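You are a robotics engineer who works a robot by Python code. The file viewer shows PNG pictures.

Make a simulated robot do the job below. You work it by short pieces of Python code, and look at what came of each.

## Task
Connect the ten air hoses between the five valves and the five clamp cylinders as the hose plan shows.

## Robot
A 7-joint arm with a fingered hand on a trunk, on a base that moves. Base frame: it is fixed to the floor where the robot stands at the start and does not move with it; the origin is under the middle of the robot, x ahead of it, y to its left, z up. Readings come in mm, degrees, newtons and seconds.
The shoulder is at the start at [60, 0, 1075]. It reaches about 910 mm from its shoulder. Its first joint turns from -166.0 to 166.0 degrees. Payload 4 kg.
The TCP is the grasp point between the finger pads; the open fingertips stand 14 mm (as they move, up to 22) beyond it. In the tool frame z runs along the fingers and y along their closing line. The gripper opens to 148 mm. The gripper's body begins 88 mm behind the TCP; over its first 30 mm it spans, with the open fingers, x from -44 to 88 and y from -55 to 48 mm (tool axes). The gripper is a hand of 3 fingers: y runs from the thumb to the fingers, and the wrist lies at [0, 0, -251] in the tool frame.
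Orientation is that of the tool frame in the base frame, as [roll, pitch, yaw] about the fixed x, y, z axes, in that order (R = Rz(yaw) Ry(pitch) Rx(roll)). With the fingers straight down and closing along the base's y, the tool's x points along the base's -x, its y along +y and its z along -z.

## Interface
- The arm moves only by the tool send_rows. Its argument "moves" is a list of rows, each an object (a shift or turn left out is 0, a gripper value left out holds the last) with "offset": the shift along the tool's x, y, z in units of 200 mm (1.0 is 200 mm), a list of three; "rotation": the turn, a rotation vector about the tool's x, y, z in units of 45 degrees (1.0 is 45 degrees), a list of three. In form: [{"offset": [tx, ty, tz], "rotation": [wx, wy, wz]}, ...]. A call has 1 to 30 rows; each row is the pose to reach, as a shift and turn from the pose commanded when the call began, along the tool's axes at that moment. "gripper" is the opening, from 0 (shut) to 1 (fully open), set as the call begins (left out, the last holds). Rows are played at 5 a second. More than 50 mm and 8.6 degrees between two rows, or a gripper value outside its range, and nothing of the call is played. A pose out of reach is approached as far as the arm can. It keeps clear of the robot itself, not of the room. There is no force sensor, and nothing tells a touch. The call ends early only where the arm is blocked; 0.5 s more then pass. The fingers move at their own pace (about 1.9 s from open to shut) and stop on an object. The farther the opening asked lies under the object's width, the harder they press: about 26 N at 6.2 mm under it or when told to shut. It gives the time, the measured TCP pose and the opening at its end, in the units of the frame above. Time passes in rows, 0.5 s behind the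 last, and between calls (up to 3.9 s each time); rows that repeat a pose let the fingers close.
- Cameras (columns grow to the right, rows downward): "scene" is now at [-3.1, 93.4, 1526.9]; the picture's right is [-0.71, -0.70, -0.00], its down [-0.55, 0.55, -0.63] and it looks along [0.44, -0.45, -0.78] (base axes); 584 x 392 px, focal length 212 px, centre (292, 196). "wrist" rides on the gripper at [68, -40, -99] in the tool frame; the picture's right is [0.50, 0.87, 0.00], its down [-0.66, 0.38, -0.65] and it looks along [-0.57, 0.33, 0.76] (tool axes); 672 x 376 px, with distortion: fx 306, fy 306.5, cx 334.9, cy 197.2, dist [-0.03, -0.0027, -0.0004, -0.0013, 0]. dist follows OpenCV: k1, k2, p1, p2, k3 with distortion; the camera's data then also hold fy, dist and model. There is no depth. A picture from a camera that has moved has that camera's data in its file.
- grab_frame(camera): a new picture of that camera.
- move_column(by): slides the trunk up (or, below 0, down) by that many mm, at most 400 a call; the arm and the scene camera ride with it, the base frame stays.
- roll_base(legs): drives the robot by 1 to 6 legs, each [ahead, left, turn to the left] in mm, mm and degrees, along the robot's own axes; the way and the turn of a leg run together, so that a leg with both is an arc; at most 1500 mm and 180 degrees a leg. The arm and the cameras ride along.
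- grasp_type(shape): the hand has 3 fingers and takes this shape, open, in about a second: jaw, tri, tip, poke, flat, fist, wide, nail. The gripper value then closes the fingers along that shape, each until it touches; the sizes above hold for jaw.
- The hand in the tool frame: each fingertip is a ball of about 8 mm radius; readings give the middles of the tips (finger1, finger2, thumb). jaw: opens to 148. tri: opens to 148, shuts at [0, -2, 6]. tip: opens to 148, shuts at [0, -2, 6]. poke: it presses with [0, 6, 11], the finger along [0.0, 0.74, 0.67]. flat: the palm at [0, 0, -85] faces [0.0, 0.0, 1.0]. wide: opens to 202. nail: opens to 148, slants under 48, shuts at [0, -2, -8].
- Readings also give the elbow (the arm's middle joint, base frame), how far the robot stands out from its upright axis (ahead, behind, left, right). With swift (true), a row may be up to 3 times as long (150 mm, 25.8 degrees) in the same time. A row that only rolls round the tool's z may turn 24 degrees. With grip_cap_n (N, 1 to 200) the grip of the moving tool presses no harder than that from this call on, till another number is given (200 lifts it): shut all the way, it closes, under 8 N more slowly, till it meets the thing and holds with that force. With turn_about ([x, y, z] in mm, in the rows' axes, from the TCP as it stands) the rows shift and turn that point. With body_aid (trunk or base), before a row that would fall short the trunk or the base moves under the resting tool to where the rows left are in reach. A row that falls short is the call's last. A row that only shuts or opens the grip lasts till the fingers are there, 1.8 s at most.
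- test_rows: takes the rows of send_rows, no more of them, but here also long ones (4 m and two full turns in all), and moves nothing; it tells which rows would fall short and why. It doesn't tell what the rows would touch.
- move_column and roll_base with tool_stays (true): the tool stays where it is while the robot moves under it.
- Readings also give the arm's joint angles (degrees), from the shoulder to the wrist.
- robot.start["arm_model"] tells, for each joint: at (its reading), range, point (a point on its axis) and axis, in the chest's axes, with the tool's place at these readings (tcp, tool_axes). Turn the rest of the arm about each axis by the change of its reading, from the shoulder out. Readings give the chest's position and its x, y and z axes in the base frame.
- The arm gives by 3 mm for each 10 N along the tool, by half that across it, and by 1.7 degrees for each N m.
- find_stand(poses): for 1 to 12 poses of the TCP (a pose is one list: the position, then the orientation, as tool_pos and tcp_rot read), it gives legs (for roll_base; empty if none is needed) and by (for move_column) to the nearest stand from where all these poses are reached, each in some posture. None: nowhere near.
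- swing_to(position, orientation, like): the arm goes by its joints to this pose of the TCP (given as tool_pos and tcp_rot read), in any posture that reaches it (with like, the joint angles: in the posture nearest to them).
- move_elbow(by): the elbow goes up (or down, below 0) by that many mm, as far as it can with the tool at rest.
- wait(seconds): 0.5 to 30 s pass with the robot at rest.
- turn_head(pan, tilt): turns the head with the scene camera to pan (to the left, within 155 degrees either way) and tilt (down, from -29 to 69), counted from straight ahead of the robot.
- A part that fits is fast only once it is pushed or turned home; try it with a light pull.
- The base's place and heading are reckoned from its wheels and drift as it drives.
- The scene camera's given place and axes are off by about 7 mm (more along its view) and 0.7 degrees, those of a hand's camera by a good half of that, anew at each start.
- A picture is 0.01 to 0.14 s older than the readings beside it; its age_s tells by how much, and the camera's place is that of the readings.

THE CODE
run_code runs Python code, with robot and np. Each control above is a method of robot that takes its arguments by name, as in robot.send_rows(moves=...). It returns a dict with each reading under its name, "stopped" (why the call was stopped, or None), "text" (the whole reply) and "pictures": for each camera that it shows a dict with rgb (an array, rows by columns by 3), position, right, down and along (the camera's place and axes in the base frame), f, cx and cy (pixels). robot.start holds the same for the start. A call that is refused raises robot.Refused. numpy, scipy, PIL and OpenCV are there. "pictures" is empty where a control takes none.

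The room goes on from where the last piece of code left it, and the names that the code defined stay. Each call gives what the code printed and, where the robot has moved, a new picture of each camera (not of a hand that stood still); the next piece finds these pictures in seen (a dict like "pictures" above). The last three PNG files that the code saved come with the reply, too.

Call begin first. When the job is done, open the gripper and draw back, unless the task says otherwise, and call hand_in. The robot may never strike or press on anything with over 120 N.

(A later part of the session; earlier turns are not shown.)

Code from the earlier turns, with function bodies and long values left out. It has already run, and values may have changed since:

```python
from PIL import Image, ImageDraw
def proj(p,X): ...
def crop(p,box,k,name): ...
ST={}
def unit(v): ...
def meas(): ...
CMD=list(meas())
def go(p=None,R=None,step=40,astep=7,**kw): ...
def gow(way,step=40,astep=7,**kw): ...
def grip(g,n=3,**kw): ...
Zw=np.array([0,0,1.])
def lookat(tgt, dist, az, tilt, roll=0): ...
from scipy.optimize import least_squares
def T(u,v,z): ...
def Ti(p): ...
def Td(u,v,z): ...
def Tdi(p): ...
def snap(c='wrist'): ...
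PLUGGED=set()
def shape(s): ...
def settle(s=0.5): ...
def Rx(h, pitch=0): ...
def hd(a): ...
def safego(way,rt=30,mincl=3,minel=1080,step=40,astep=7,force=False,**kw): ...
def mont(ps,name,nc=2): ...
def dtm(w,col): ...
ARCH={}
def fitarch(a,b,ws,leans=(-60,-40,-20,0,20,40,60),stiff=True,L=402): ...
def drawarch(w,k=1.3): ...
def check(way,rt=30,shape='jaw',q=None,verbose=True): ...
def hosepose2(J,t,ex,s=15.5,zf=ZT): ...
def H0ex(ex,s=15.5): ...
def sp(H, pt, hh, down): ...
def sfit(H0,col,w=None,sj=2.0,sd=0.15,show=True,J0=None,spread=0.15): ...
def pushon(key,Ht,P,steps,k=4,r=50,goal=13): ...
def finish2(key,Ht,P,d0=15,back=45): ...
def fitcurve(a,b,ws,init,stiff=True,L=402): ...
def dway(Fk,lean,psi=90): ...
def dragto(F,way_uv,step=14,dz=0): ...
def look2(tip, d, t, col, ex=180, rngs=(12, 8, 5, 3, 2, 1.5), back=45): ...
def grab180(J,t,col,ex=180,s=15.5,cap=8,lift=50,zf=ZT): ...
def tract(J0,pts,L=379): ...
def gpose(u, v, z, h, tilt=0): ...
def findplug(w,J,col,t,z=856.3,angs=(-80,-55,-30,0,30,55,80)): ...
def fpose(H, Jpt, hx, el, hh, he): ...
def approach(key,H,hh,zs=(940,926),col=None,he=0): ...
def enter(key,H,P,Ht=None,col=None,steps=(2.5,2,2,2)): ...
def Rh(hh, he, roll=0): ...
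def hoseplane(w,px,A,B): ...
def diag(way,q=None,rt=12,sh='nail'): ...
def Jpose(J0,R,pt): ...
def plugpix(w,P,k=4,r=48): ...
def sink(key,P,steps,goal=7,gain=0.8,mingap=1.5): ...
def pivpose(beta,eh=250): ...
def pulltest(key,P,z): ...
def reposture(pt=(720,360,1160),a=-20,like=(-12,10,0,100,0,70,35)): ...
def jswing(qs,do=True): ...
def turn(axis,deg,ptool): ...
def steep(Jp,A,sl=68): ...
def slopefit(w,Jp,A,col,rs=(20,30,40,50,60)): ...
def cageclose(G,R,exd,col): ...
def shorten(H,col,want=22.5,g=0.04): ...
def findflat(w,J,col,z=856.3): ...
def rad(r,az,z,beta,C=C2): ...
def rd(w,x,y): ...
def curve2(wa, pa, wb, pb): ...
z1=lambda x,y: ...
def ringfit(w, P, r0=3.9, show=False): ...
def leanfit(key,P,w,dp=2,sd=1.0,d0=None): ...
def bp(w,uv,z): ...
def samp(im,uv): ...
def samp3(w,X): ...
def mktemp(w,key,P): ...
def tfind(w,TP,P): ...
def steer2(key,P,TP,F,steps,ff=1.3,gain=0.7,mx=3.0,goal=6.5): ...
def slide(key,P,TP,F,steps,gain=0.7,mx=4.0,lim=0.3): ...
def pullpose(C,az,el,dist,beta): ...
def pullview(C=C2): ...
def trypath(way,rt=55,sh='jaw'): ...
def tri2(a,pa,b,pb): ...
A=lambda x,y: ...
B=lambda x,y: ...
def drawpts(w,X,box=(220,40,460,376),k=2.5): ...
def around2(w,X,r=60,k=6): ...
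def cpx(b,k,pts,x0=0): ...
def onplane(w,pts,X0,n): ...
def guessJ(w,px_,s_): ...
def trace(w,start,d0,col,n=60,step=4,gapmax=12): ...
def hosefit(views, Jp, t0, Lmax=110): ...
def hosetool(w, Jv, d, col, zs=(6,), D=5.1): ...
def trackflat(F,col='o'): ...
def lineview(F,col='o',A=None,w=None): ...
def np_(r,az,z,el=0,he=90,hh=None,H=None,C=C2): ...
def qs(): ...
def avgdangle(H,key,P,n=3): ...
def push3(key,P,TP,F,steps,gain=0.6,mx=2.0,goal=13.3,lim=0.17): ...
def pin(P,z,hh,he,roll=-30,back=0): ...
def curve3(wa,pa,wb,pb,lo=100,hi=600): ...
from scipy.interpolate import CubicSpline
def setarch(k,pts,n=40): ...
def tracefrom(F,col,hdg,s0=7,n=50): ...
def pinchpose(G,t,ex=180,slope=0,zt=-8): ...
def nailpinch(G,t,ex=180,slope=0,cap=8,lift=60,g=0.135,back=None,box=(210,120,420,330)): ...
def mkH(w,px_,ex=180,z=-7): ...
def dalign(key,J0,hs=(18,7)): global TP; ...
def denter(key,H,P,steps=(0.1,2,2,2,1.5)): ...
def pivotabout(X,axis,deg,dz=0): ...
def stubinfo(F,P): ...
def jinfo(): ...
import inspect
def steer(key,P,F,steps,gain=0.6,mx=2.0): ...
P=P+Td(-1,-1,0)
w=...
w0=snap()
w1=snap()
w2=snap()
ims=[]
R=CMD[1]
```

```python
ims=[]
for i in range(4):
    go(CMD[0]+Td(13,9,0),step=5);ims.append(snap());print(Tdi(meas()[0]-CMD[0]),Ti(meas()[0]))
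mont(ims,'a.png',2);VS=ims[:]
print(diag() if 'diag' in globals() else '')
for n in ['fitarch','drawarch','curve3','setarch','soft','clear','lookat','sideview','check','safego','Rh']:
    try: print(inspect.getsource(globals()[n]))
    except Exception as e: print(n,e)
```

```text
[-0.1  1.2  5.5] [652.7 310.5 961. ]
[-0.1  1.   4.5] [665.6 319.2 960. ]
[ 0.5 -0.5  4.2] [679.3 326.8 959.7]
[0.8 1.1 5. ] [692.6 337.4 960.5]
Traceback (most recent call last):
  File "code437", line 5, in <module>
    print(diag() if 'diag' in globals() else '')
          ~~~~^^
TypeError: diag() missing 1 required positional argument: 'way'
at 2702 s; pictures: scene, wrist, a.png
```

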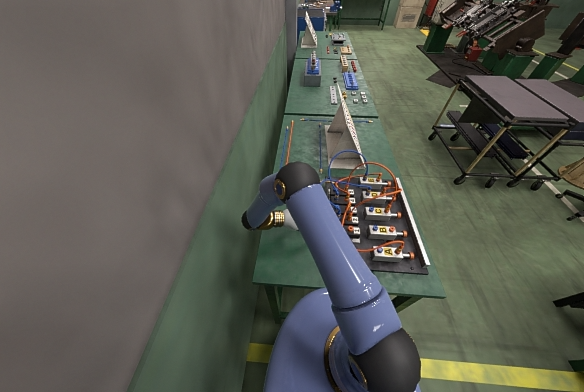

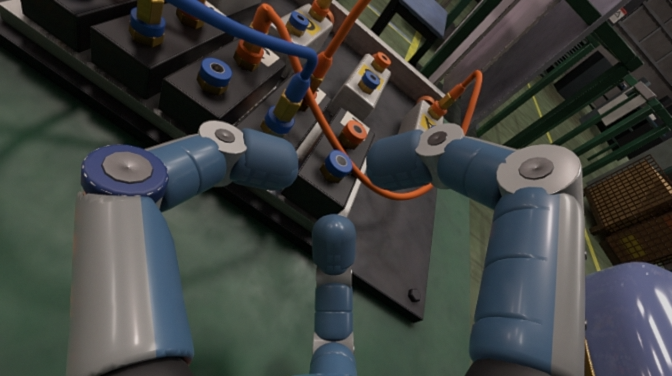

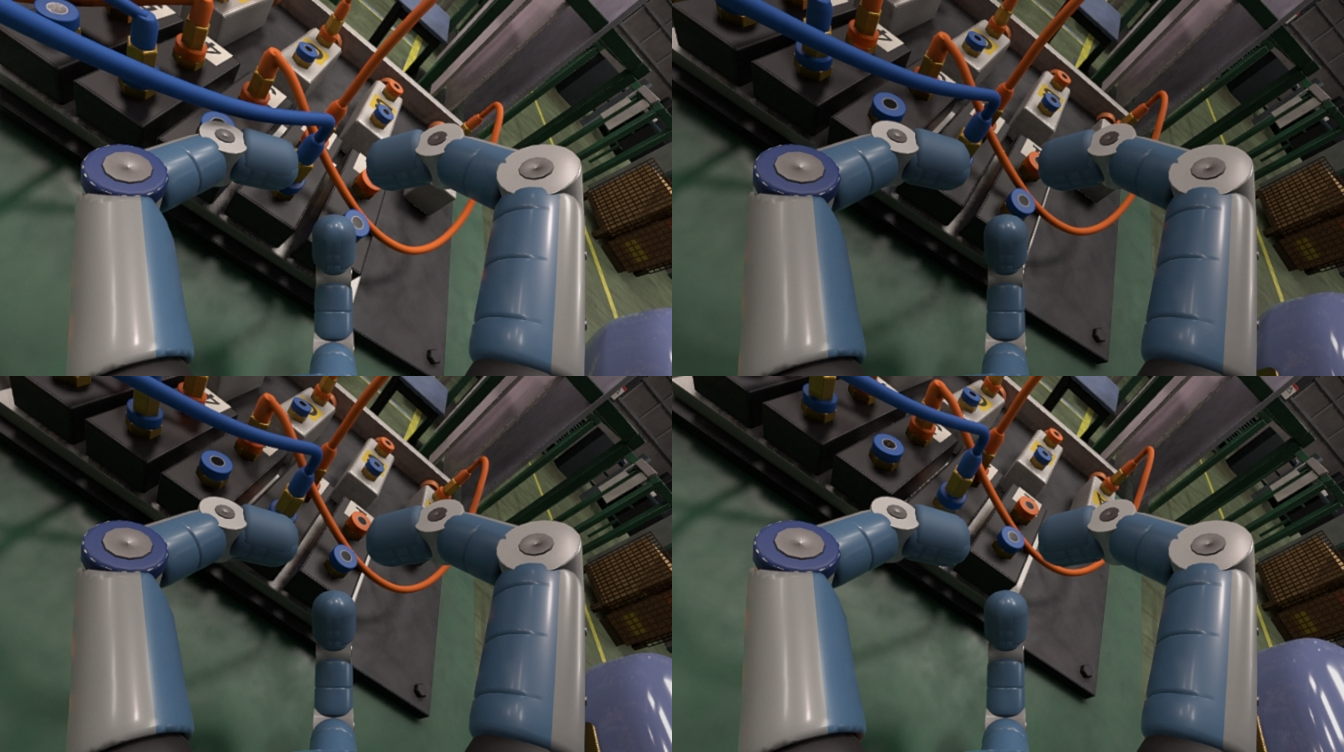

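```python
for k,v in ARCH.items(): print(k,np.round([Ti(x) for x in v[::max(1,len(v)//8)]]).tolist())
print(ST['joints'] if 'joints' in ST else ST.keys())
```

```text
Co5o [[306.0, 363.0, 944.0], [310.0, 364.0, 996.0], [319.0, 357.0, 1048.0], [351.0, 343.0, 1084.0], [398.0, 328.0, 1095.0], [445.0, 319.0, 1078.0], [475.0, 319.0, 1038.0], [485.0, 324.0, 985.0]]
Eb4b [[423.0, 213.0, 944.0], [433.0, 207.0, 995.0], [461.0, 206.0, 1039.0], [500.0, 223.0, 1064.0], [535.0, 258.0, 1068.0], [554.0, 301.0, 1050.0], [550.0, 339.0, 1018.0], [527.0, 366.0, 978.0]]
Eo4o [[364.0, 193.0, 944.0], [403.0, 178.0, 912.0], [446.0, 171.0, 883.0], [492.0, 186.0, 868.0], [528.0, 222.0, 867.0], [542.0, 268.0, 878.0], [530.0, 312.0, 896.0], [496.0, 345.0, 920.0]]
Ao3o [[247.0, 533.0, 944.0], [281.0, 543.0, 966.0], [321.0, 565.0, 944.0], [366.0, 580.0, 913.0], [409.0, 574.0, 904.0], [444.0, 543.0, 904.0], [462.0, 494.0, 904.0], [463.0, 442.0, 909.0]]
Do2o [[438.0, 461.0, 944.0], [428.0, 459.0, 993.0], [404.0, 452.0, 1037.0], [362.0, 431.0, 1055.0], [324.0, 399.0, 1050.0], [297.0, 361.0, 1031.0], [292.0, 321.0, 1002.0], [306.0, 285.0, 968.0]]
dict_keys(['stopped', 't', 'tool_pos', 'tcp_rot', 'finger_gap', 'shape', 'fingertips', 'joint angles', 'elbow', "joints allow a turn about the tool's z of", 'trunk travel left (down, up)', 'robot x, y, heading', 'stands out', 'chest position', 'chest axes', 'head pan, tilt'])
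at 2702 s; pictures: none, as the robot has not moved
```

```python
setarch('Db2b',[(620,295,944),(622,293,968),(640,262,990),(655,225,1020),(640,185,1050),(590,160,1055),(530,155,1015),(484,155,965),(481,155,944)])
qs()
w1=[(T(700,385,975),Rh(35,20,0)),(T(700,430,1030),Rh(60,35,0))]
diag(w1,rt=33)
for az,tl,ds,tg in ((245,62,300,(590,240,990)),(225,60,300,(590,240,990)),(270,60,330,(590,240,990))):
    p,R=lookat(T(*tg),ds,az,tl);print(az,Ti(p).round(),Tdi(R[:,2]).round(2));check(w1+[(p,R)],33,'nail')
```

```text
Db2b len 386
[-29, 62, 16, 95, -70, 101, -108] gap 32.4
[700. 385. 975.] wr [ 893.  520. 1061.] [-30, 47, 22, 125, -79, 88, -97] err 0 (33.8, 'wall', 39) [(102, 'Ao3o', 12), (114, 'Db2b', 24)]
[ 700.  430. 1030.] wr [ 803.  608. 1174.] [-21, 15, 33, 146, -88, 62, -109] err 41 (110.1, 'wall', 54) [(146, 'Ao3o', 15), (163, 'Db2b', 0)]
245 [ 653.  373. 1076.] [-0.4 -0.9  0.2]
err 65 marg 1(q4) q [-36, 52, 5, 146, -109, 114, -42] clear (0.4, 'wall', 39) at 0/23 soft - elb 1298
225 [ 693.  342. 1081.] [-0.7 -0.7  0.2]
err 41 marg 1(q4) q [-34, 50, 14, 126, -94, 111, -66] clear (0.4, 'wall', 39) at 0/23 soft - elb 1298
270 [ 591.  411. 1096.] [-0.  -1.   0.2]
err 578 marg 1(q2) q [136, -83, -146, 145, -163, -114, -150] clear (0.4, 'wall', 39) at 0/23 soft - elb 1168
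at 2702 s; pictures: none, as the robot has not moved
```

```python
w1=[(T(688,350,962),Rh(24,14,0)),(T(690,385,980),Rh(35,20,0))]
gow(w1,step=15,astep=4);qs()
wa=snap()
for az,tl,ds,tg in ((230,58,290,(590,240,990)),(245,55,260,(590,240,990)),(215,58,290,(590,240,990))):
    p,R=lookat(T(*tg),ds,az,tl);print(az,Ti(p).round(),Tdi(R[:,2]).round(2));check([(p,R)],33,'nail')
for tg in [(T(700,380,1050),Rh(35,0,0)),(T(720,360,1050),Rh(45,0,0)),(T(720,330,1060),Rh(50,0,20))]:
    check([tg],33,'nail')
```

```text
[-30, 45, 22, 127, -80, 87, -98] gap 32.4
230 [ 676.  341. 1081.] [-0.6 -0.8  0.1]
err 0 marg 10(q6) q [-36, 46, 9, 133, -98, 105, -62] clear (48.3, 'wall', 39) at 0/9 soft - elb 1364
245 [ 634.  333. 1070.] [-0.4 -0.9  0.1]
err 9 marg 1(q4) q [-29, 45, 3, 146, -121, 105, -50] clear (56.5, 'wall', 39) at 0/10 soft - elb 1369
215 [ 699.  315. 1081.] [-0.8 -0.6  0.1]
err 0 marg 8(q6) q [-37, 51, 8, 113, -87, 107, -76] clear (23.9, 'wall', 39) at 8/9 soft - elb 1341
err 0 marg 11(q6) q [-37, 48, 16, 122, -79, 104, -98] clear (21.4, 'wall', 39) at 4/5 soft - elb 1356
err 0 marg 13(q6) q [-38, 47, 16, 125, -88, 102, -98] clear (29.5, 'wall', 39) at 4/5 soft - elb 1359
err 0 marg 16(q6) q [-37, 45, 14, 127, -95, 99, -80] clear (42.9, 'wall', 39) at 1/7 soft - elb 1370
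at 2704 s; pictures: scene, wrist
```

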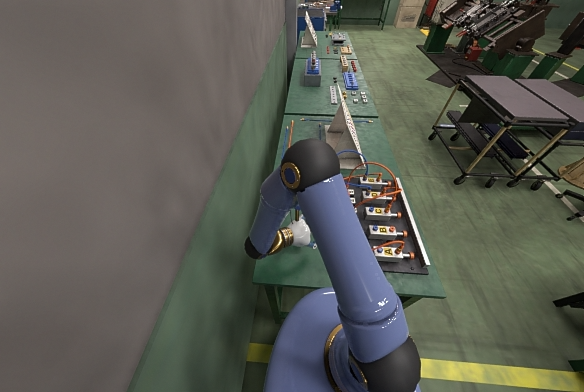

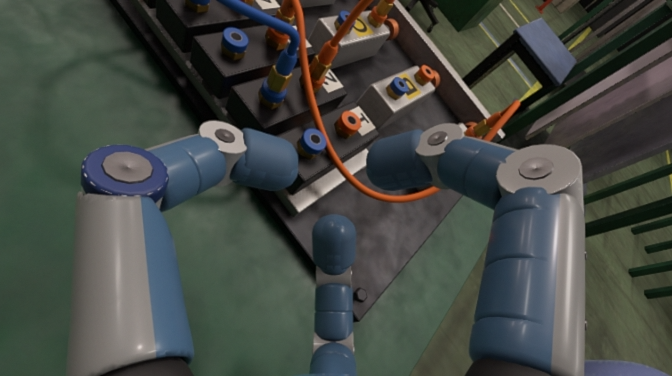

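```python
grip(1.0,n=5)
p,R=lookat(T(590,240,990),310,230,58);safego([(p,R)],82);settle();v1=snap()
p,R=(T(715,320,1075),Rh(45,0,20));safego([(p,R)],82);settle();v2=snap();v3=snap('scene')
mont([drawarch(v1,1.5),drawarch(v2,1.5)],'a.png',1)
```

```text
err 0 marg 9(q6) q [-38, 44, 10, 134, -95, 106, -63] clear (45.0, 'valves', 12) at 1/9 soft - elb 1371
err 0 marg 16(q6) q [-41, 43, 7, 122, -90, 95, -85] clear (34.5, 'wall', 39) at 2/3 soft - elb 1378
at 2710 s; pictures: scene, wrist, a.png
```

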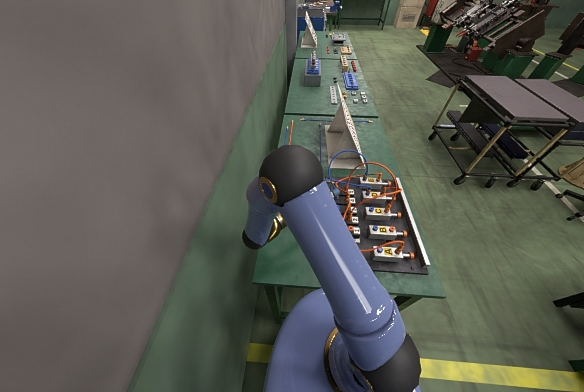

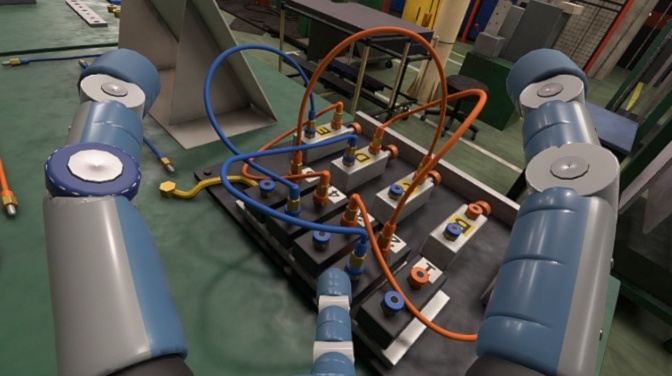

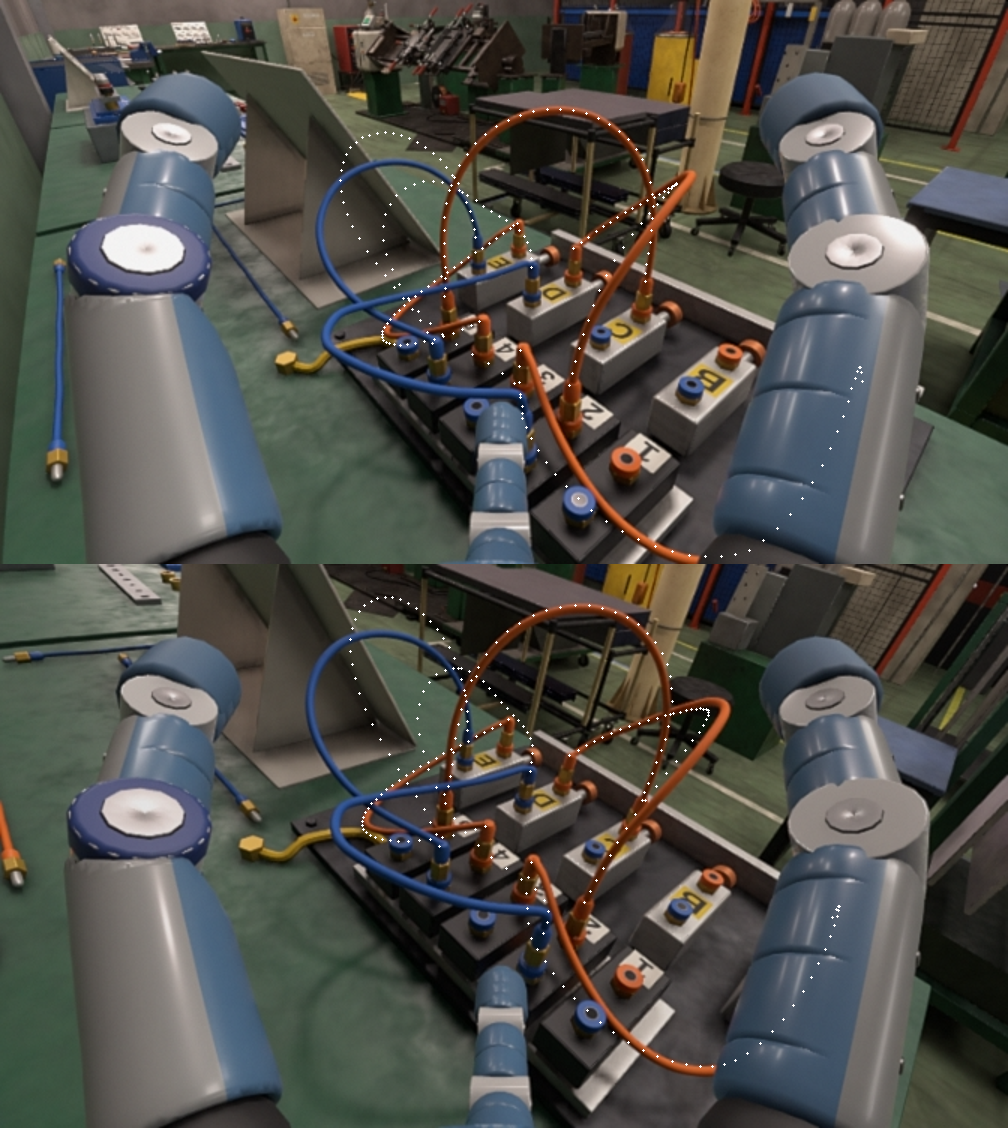

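```python
import linecache
vs=[v1,v2,wa]+VS[1::2]
fitarch('Db','2b',vs,leans=(-75,-60,60,75),stiff=False);ARCH['Db2b']=ARCH['Db2b']
fitarch('Eb','4b',[v1,v2,v3],leans=(-60,-45,45,60),stiff=True)
mont([drawarch(v1,1.5),drawarch(v2,1.5)],'a.png',1)
```

```text
Db 2b cost 315 start -75 [[541.0, 133.0, 937.0], [611.0, 118.0, 943.0], [674.0, 147.0, 961.0], [695.0, 199.0, 976.0], [666.0, 263.0, 974.0]]
Eb 4b cost 172 start -60 [[496.0, 44.0, 1001.0], [555.0, 21.0, 1031.0], [621.0, 36.0, 1018.0], [653.0, 78.0, 989.0], [647.0, 141.0, 959.0]]
at 2710 s; pictures: a.png
```

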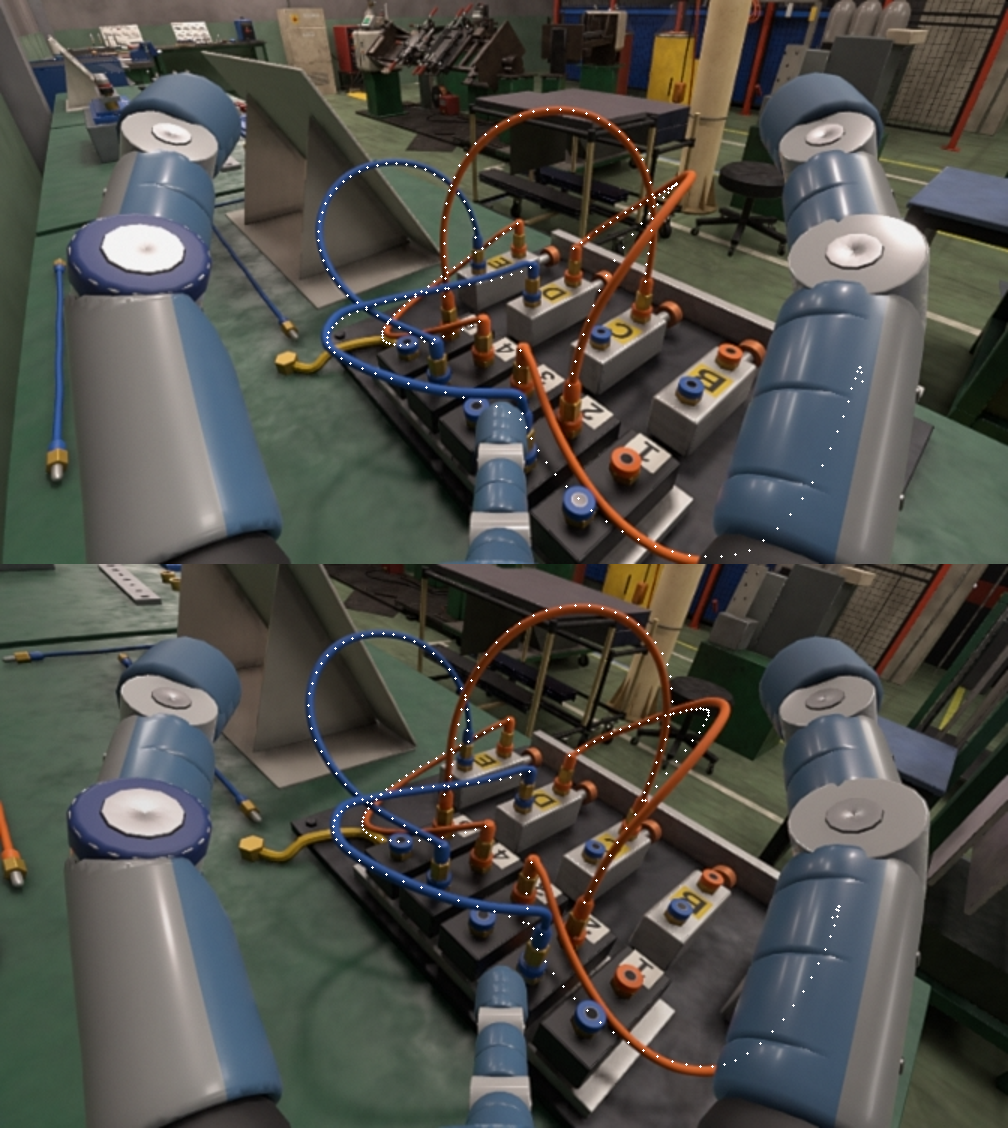

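```python
for az,tl,ds in ((225,0,290),(225,15,290),(200,10,290),(250,10,290)):
    p,R=lookat(T(620,180,960),ds,az,tl);print(az,tl,Ti(p).round(),Tdi(R[:,2]).round(2));check([(T(715,320,1150),Rh(45,30,20)),(p,R)],82,'jaw')
```

```text
225 0 [ 616.  175. 1121.] [-0.5 -0.5 -0.8]
err 0 marg 23(q4) q [-7, 26, 10, 95, -54, 50, -147] clear (35.2, 'wall', 39) at 0/14 soft - elb 1402
225 15 [ 646.  204. 1117.] [-0.6 -0.6 -0.6]
err 0 marg 23(q4) q [-17, 25, 8, 107, -77, 56, -119] clear (35.2, 'wall', 39) at 0/12 soft - elb 1402
200 10 [ 640.  186. 1120.] [-0.7 -0.3 -0.6]
err 0 marg 23(q4) q [-17, 39, 8, 80, -58, 77, -124] clear (35.2, 'wall', 39) at 0/13 soft - elb 1397
250 10 [ 628.  200. 1120.] [-0.3 -0.7 -0.6]
err 0 marg 23(q4) q [-8, 14, 4, 119, -89, 25, -130] clear (35.2, 'wall', 39) at 0/13 soft - elb 1402
at 2710 s; pictures: none, as the robot has not moved
```

```python
p,R=lookat(T(620,180,960),300,225,12);safego([(T(715,320,1150),Rh(45,30,20)),(p,R)],82);settle();v4=snap()
p,R=lookat(T(610,150,960),310,215,-10);safego([(p,R)],82);settle();v5=snap()
mont([drawarch(v4,1.5),drawarch(v5,1.5)],'a.png',1)
```

```text
err 0 marg 23(q4) q [-15, 23, 8, 105, -72, 55, -126] clear (35.2, 'wall', 39) at 0/12 soft - elb 1402
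err 0 marg 10(q7) q [1, 38, 13, 68, -40, 66, -162] clear (101.9, 'sign', 24) at 4/5 soft - elb 1400
at 2714 s; pictures: scene, wrist, a.png
```

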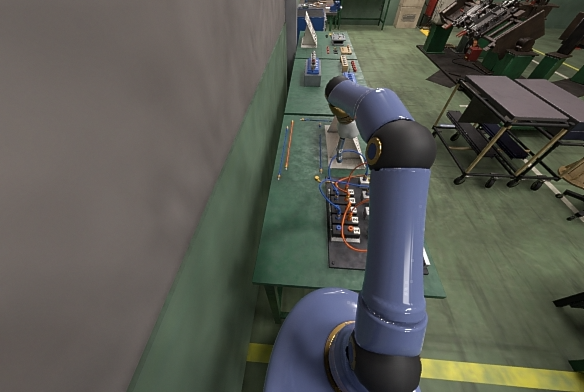

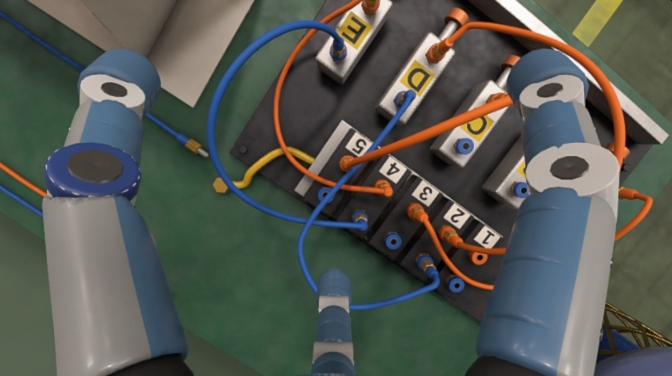

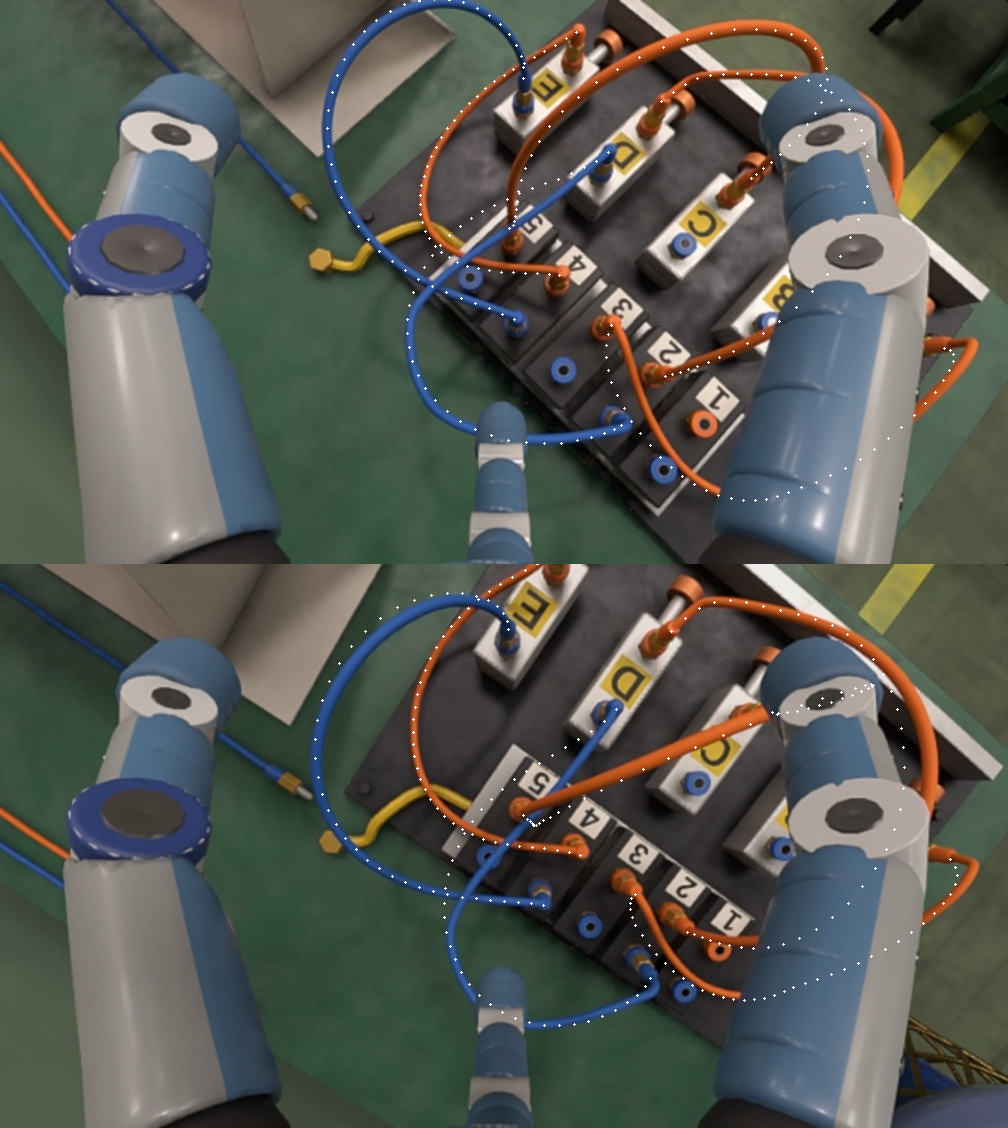

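```python
def refit(k,ws,nc=11,caps=(14,7,4),L=None):
    Q0=np.array([T(*q) for q in ARCH[k]]);col=k[1];n=len(Q0);s=np.linspace(0,1,n);sc=np.linspace(0,1,nc)
    M=CubicSpline(sc,np.eye(nc),bc_type='natural')(s);C=np.linalg.lstsq(M,Q0,rcond=None)[0];A,B=Q0[0],Q0[-1];z=C[1:-1].ravel()
    for cap in caps:
        def f(z):
            Q=M@np.vstack([A,z.reshape(-1,3),B]);ds=np.linalg.norm(np.diff(Q,axis=0),axis=1);r=[(ds-(L or 400)/(n-1))/0.8,np.diff(Q,2,axis=0).ravel()/2.5]
            for w in ws:
                uv=proj(w,Q);H_,W_=w['rgb'].shape[:2];ins=(uv[:,0]>1)&(uv[:,0]<W_-2)&(uv[:,1]>1)&(uv[:,1]<H_-2)&((Q-w['position'])@w['along']>10)
                d=np.where(ins,samp(dtm(w,col),np.clip(uv,1,[W_-2,H_-2])[None])[0],cap);r.append(np.sqrt(2)*cap/3*np.sqrt(d*d/(d*d+cap*cap/4)))
            return np.concatenate(r)
        m=len(z);s_=least_squares(f,z,x_scale=10,max_nfev=30,jac=lambda z:np.stack([(f(z+0.7*np.eye(m)[i])-f(z-0.7*np.eye(m)[i]))/1.4 for i in range(m)],1));z=s_.x
    ARCH[k]=Ti(M@np.vstack([A,z.reshape(-1,3),B]));print(k,'cost %.0f'%s_.cost,ARCH[k][3::4].round().astype(int).tolist())
setarch('Db2b',[(481,155,944),(500,154,952),(577,154,960),(630,150,965),(670,165,970),(692,205,975),(668,262,975),(628,295,966),(620,295,944)])
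setarch('Ao3o',[(420,425,944),(450,425,968),(500,440,940),(560,440,912),(600,400,912),(605,340,922),(598,295,935),(577,245,944)])
vs=[v1,v2,v4,v5]
for k in ('Db2b','Eb4b','Eo4o','Ao3o','Do2o','Co5o'): refit(k,vs+([wa]+VS[1::2] if k in('Ao3o','Db2b') else []))
mont([drawarch(v,1) for v in vs],'a.png',2)
```

```text
Db2b len 378
Ao3o len 384
Db2b cost 219 [[510, 155, 951], [550, 153, 952], [590, 148, 956], [632, 143, 960], [671, 151, 970], [694, 185, 975], [690, 226, 981], [668, 259, 970], [637, 287, 969], [620, 295, 944]]
Eb4b cost 51 [[485, 61, 975], [502, 44, 1008], [535, 31, 1029], [576, 25, 1032], [614, 33, 1022], [642, 55, 1004], [655, 87, 985], [653, 123, 966], [638, 159, 953], [622, 195, 945]]
Eo4o cost 51 [[439, 50, 927], [465, 31, 901], [497, 18, 879], [534, 17, 863], [572, 31, 858], [599, 59, 869], [612, 91, 890], [611, 128, 908], [593, 161, 927], [577, 195, 945]]
Ao3o cost 189 [[437, 420, 969], [475, 421, 968], [509, 431, 944], [542, 436, 916], [575, 419, 897], [599, 387, 897], [606, 351, 910], [602, 314, 921], [591, 281, 939], [577, 245, 944]]
Do2o cost 52 [[570, 294, 974], [554, 297, 1011], [524, 300, 1039], [486, 297, 1058], [448, 282, 1061], [418, 258, 1046], [400, 230, 1023], [393, 202, 995], [394, 172, 969], [420, 155, 945]]
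Co5o cost 48 [[411, 241, 974], [403, 229, 1015], [418, 218, 1051], [447, 205, 1079], [481, 187, 1093], [516, 166, 1087], [546, 150, 1062], [564, 141, 1026], [570, 139, 985], [577, 145, 945]]
at 2714 s; pictures: a.png
```

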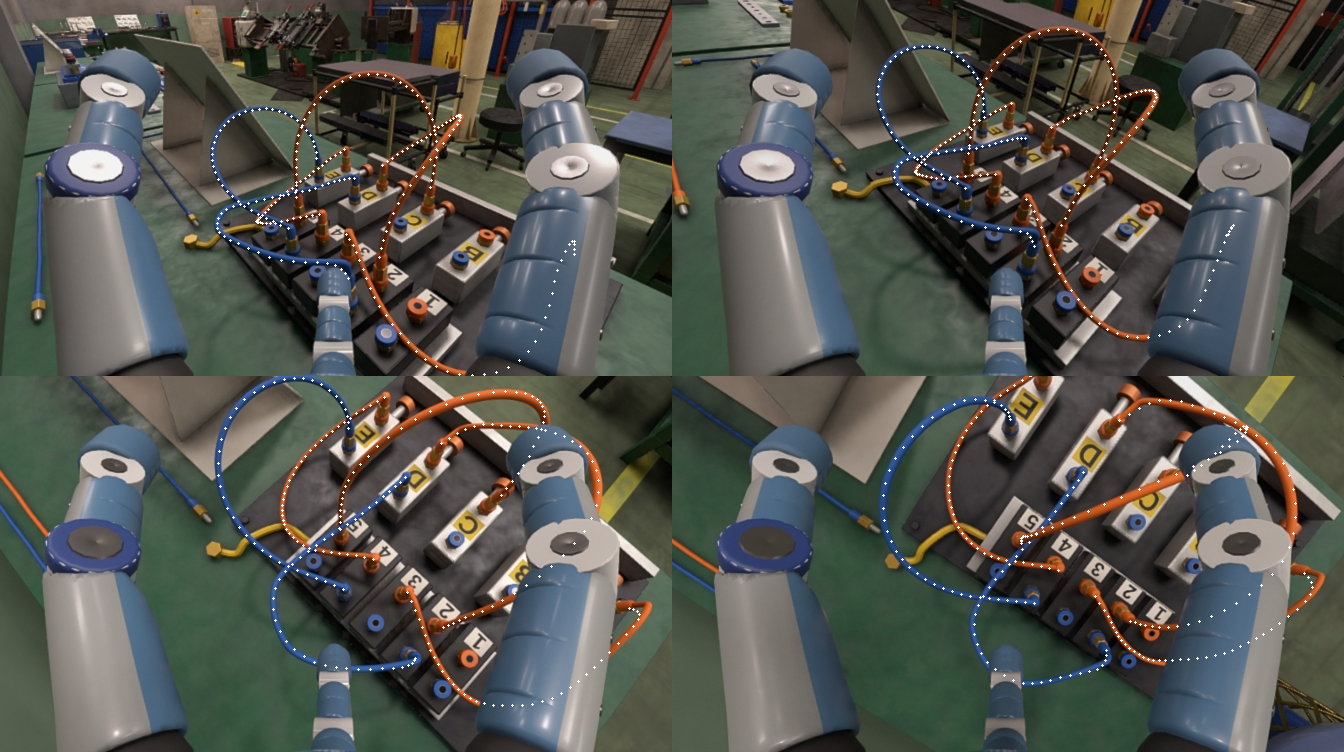

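```python
G=T(694,185,975);R=Rx(hd(255),0)
way=[(T(680,200,1120),Rx(hd(240),0)),(G+[0,0,70],R)]
safego(way,82);shape('nail');grip(0.22,n=4)
safego([(G+[0,0,22],R)],33,step=15);settle();w=snap()
Image.fromarray(drawarch(w,2)).save('a.png');qs()
```

```text
err 40 marg 1(q6) q [25, 84, 106, 68, -90, 107, -171] clear (96.1, '2b', 12) at 16/17 soft - elb 1202
Traceback (most recent call last):
  File "code447", line 3, in <module>
    safego(way,82);shape('nail');grip(0.22,n=4)
    ~~~~~~^^^^^^^^
  File "code80", line 12, in safego
    if not force and (e[0]>2 or e[2]<mincl or e[3]<minel): raise RuntimeError('unsafe path')
                                                           ^^^^^^^^^^^^^^^^^^^^^^^^^^^^^^^^^
RuntimeError: unsafe path
at 2714 s; pictures: none, as the robot has not moved
```

```python
qs()
way=[(T(690,200,1120),Rx(hd(a),0)) for a in (180,150,120,90,60,30,0,-30,-60,-90,-120)]
q=diag(way,rt=82,sh='jaw')
```

```text
[1, 38, 14, 67, -40, 67, -162] gap 147.0
[ 690.  200. 1120.] wr [ 690.  200. 1371.] [6, 39, 25, 65, -15, 79, -164] err 0 (161.6, '3o', 0) [(116, 'Co5o', 0), (120, 'Do2o', 0)]
[ 690.  200. 1120.] wr [ 690.  200. 1371.] [3, 38, 19, 65, -12, 79, -136] err 0 (160.5, '2b', 0) [(105, 'Co5o', 24), (122, 'Eb4b', 24)]
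[ 690.  200. 1120.] wr [ 690.  200. 1371.] [0, 38, 13, 65, -8, 78, -108] err 0 (160.5, '4b', 24) [(79, 'Co5o', 24), (132, 'Db2b', 0)]
[ 690.  200. 1120.] wr [ 690.  200. 1371.] [-4, 37, 7, 65, -4, 78, -80] err 0 (158.5, '4b', 24) [(83, 'Co5o', 24), (135, 'Db2b', 0)]
[ 690.  200. 1120.] wr [ 690.  200. 1371.] [-7, 37, 1, 65, -1, 78, -52] err 0 (161.6, '3o', 24) [(116, 'Co5o', 24), (120, 'Do2o', 24)]
[ 690.  200. 1120.] wr [ 690.  200. 1371.] [-10, 37, -5, 65, 3, 78, -24] err 0 (160.5, '2b', 24) [(105, 'Co5o', 12), (122, 'Eb4b', 12)]
[ 690.  200. 1120.] wr [ 690.  200. 1371.] [-14, 37, -11, 65, 7, 78, 4] err 0 (160.5, '4b', 12) [(79, 'Co5o', 12), (132, 'Db2b', 24)]
[ 690.  200. 1120.] wr [ 690.  200. 1371.] [-17, 38, -17, 65, 11, 79, 31] err 0 (158.5, '4b', 12) [(83, 'Co5o', 12), (135, 'Db2b', 24)]
[ 690.  200. 1120.] wr [ 690.  200. 1371.] [-20, 39, -23, 65, 14, 79, 59] err 0 (161.6, '3o', 12) [(116, 'Co5o', 12), (120, 'Do2o', 12)]
[ 690.  200. 1120.] wr [ 690.  200. 1371.] [-23, 40, -29, 65, 18, 80, 87] err 0 (160.5, '2b', 12) [(105, 'Co5o', 0), (122, 'Eb4b', 0)]
[ 690.  200. 1120.] wr [ 690.  200. 1371.] [-26, 41, -35, 65, 22, 81, 115] err 0 (160.5, '4b', 0) [(79, 'Co5o', 0), (132, 'Db2b', 12)]
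at 2714 s; pictures: none, as the robot has not moved
```

```python
G=T(694,185,975);R=Rx(hd(75),0)
way=[(T(690,200,1130),Rx(hd(170),0)),(T(700,200,1130),Rx(hd(120),0)),(T(700,190,1120),R)]
safego(way,82);shape('nail');grip(0.22,n=4)
safego([(G+[0,0,22],R)],33,step=15);settle();w=snap()
Image.fromarray(drawarch(w,2)).save('a.png');qs()
```

```text
err 0 marg 10(q7) q [-6, 40, 4, 61, -3, 80, -65] clear (110.0, 'sign', 24) at 0/27 soft - elb 1393
err 0 marg 39(q6) q [-5, 46, 5, 71, -4, 63, -65] clear (45.1, '4b', 24) at 4/5 soft (14, 'Db2b', 0) elb 1364
[-5, 46, 5, 71, -4, 63, -65] gap 32.8
at 2725 s; pictures: scene, wrist, a.png
```

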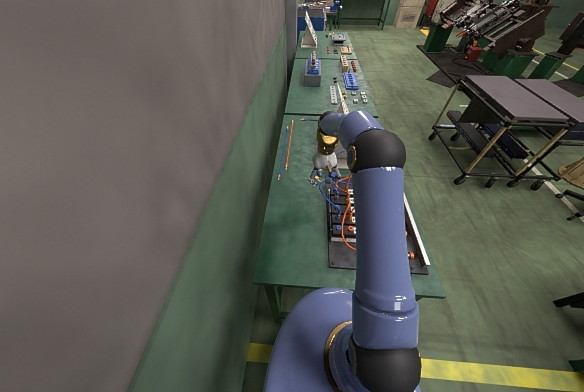

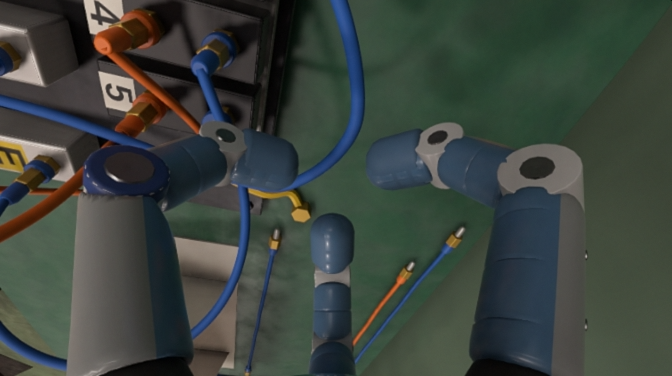

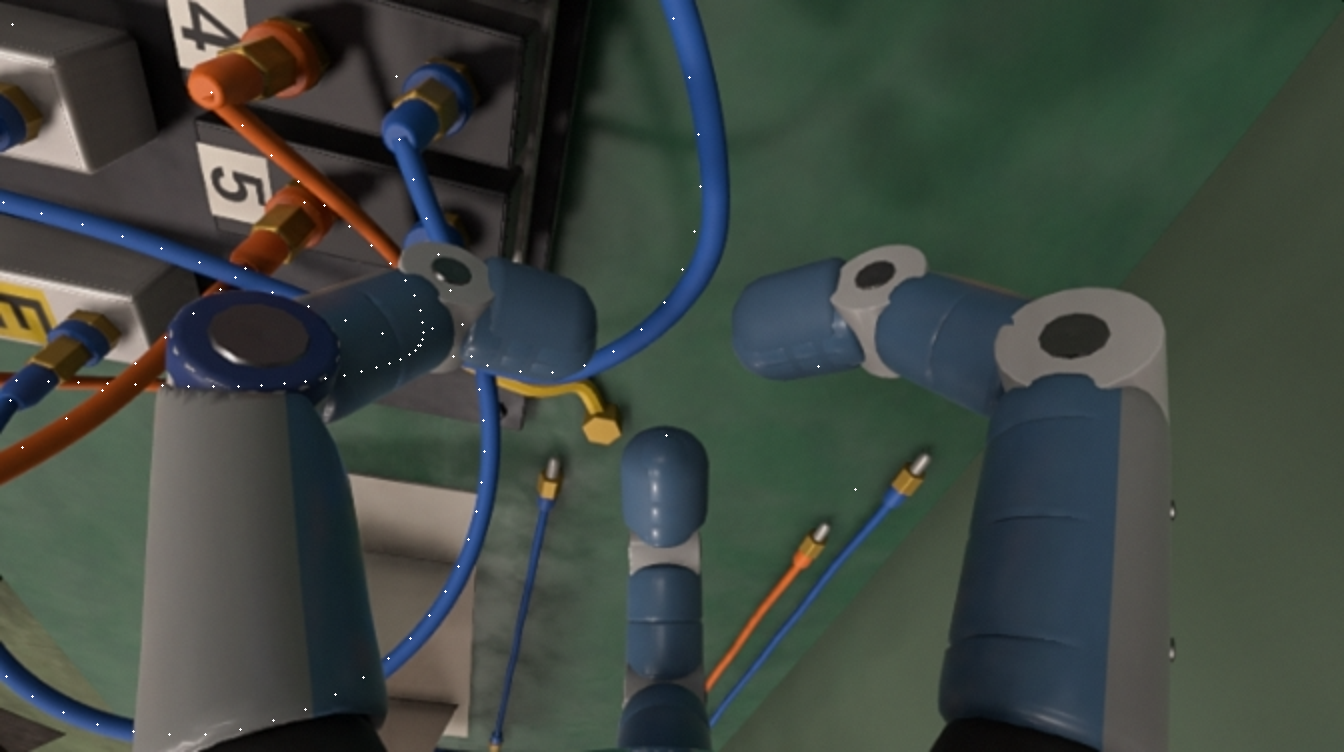

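```python
lag=meas()[0]-CMD[0];print(Tdi(lag))
go(G+Td(2,0,-10)-lag*[0.5,0.5,1],R,step=6);w0=snap()
print(grip(0,n=8,grip_cap_n=6));w1=snap()
go(CMD[0]+Td(0,15,12),step=6);w2=snap();print(ST['finger_gap'])
mont([w0,w1,w2],'a.png',2)
```

```text
[0.  0.1 5.6]
(0.2, [[4.1, 2.4, -7.8], [-5.7, 4.0, -7.0], [-0.3, -9.4, -8.4]])
0.2
at 2730 s; pictures: scene, wrist, a.png
```

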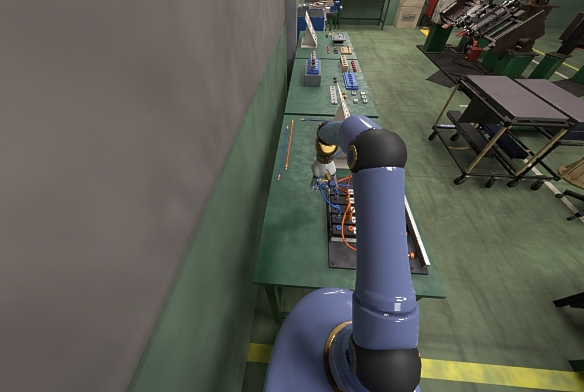

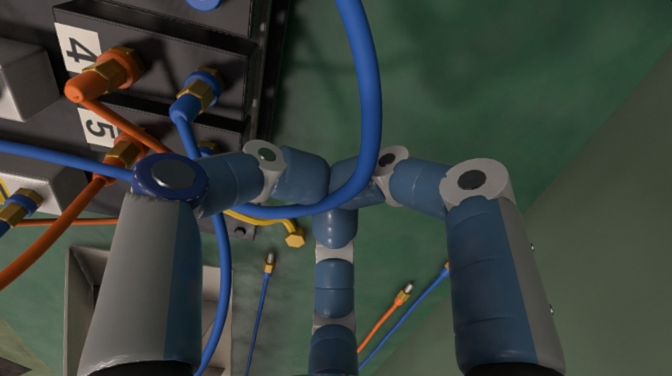

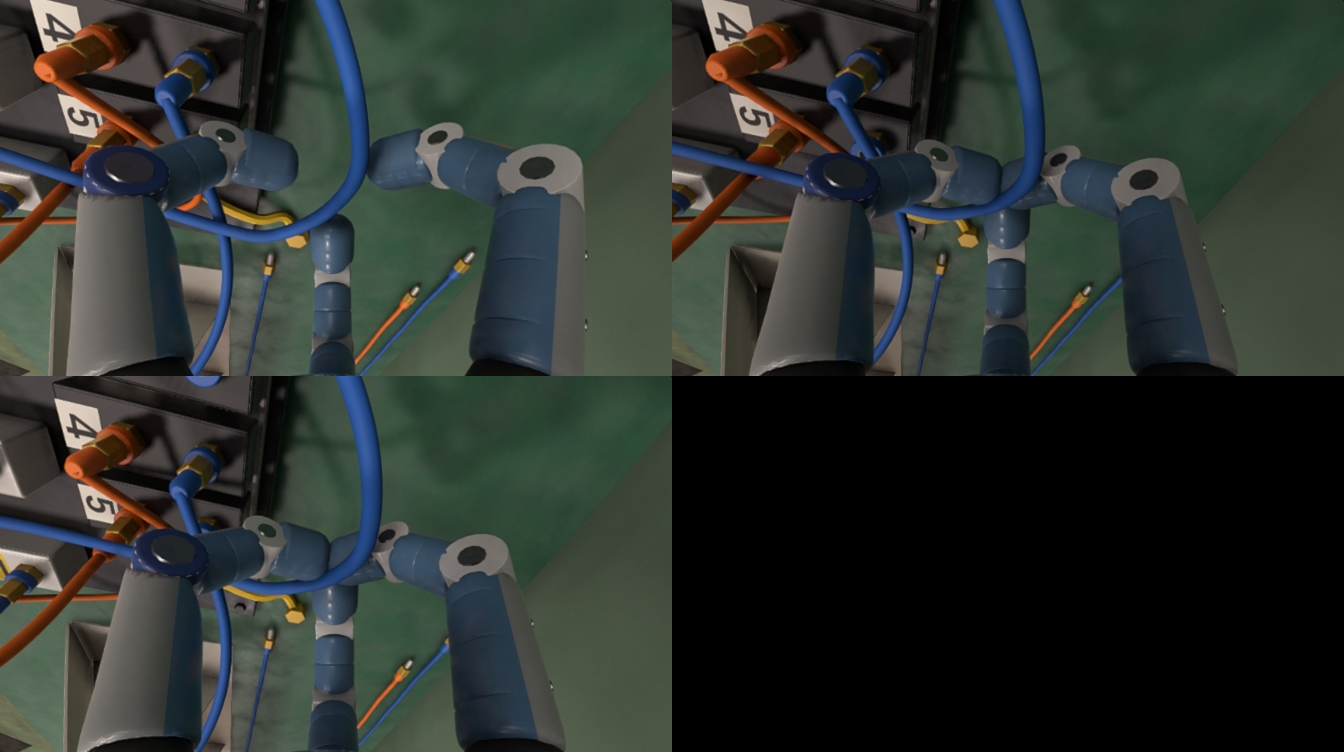

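```python
print(Ti(meas()[0]));ims=[]
for pt,a in (((703,222,972),70),((708,242,968),62),((712,258,962),55)):
    go(T(*pt),Rx(hd(a),0),step=6);ims.append(snap());print(ST['finger_gap'],Tdi(meas()[0]-CMD[0]))
ims.append(np.array(Image.fromarray(snap('scene')['rgb']).crop((290,160,402,223)).resize((672,376),Image.BICUBIC)))
mont(ims,'a.png',2)
```

```text
[696.4 200.5 975.6]
0.2 [-1.2 -0.3  4.7]
0.2 [1.1 0.9 4.4]
0.2 [-0.7  0.2  5.1]
at 2734 s; pictures: scene, wrist, a.png
```

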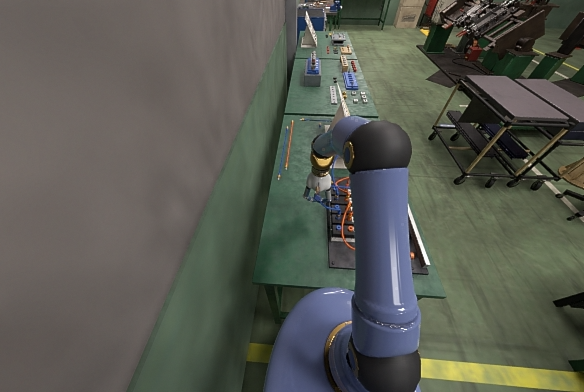

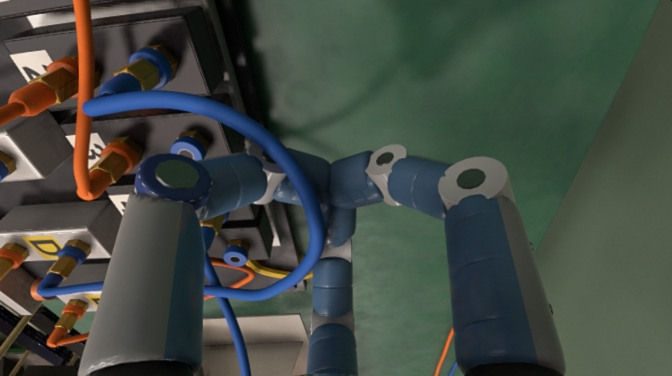

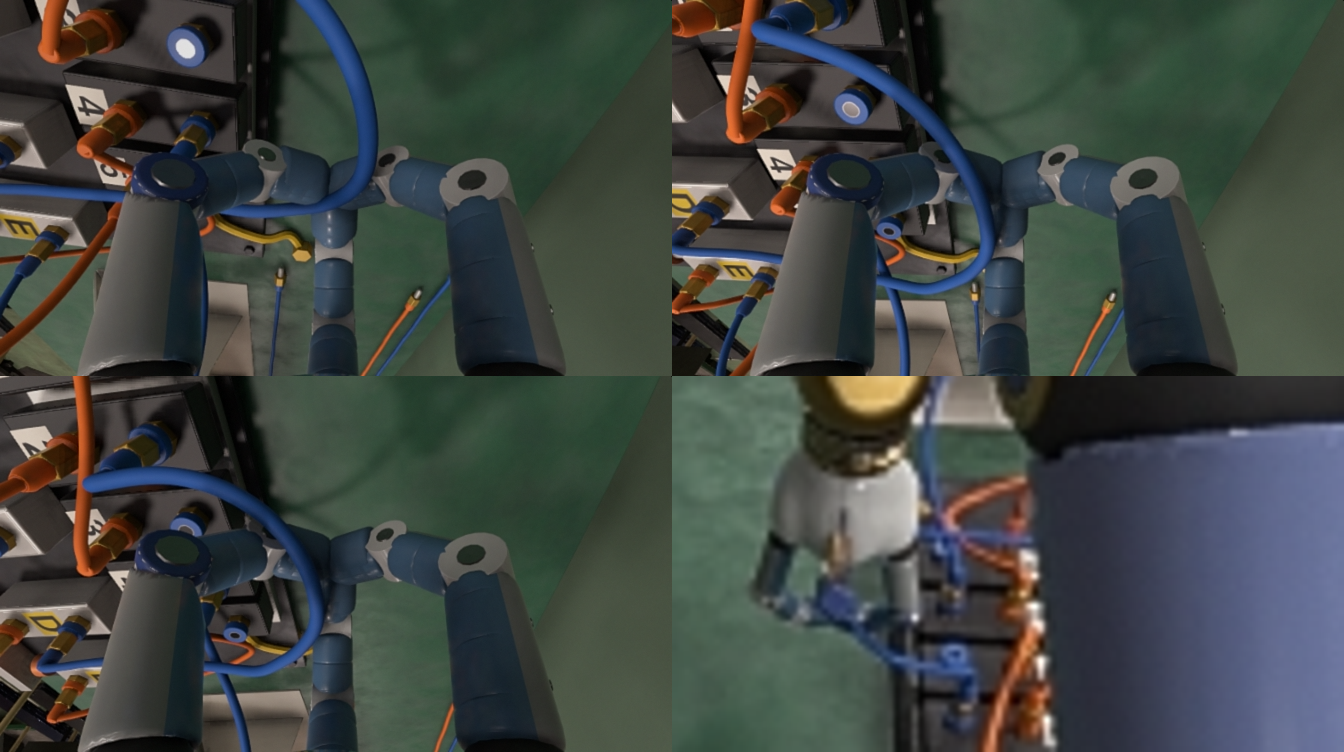

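```python
gow([(T(706,238,968),Rx(hd(64),0)),(T(700,210,968),Rx(hd(70),0)),(T(696,186,958),Rx(hd(75),0))],step=8)
grip(0.2,n=4);wA=snap();go(CMD[0]+[0,0,25],step=8);settle();wB=snap();go(CMD[0]+Td(-10,-25,15),step=10);settle();wC=snap()
refit('Db2b',[wA,wB,wC,v2,v4],caps=(7,4))
mont([drawarch(v,1) for v in (wA,wB,wC)],'a.png',2);print(ARCH['Db2b'][19:27].round(1))
```

```text
Db2b cost 124 [[511, 155, 950], [552, 152, 952], [592, 147, 956], [633, 142, 960], [670, 151, 972], [694, 181, 979], [695, 219, 982], [675, 253, 975], [646, 279, 968], [620, 295, 944]]
[[669.7 150.6 971.9]
 [677.3 156.4 974.4]
 [684.  163.7 976.1]
 [689.5 172.  977.5]
 [693.7 181.  978.7]
 [696.4 190.5 980. ]
 [697.4 200.  981.2]
 [696.8 209.6 982. ]]
at 2742 s; pictures: scene, wrist, a.png
```

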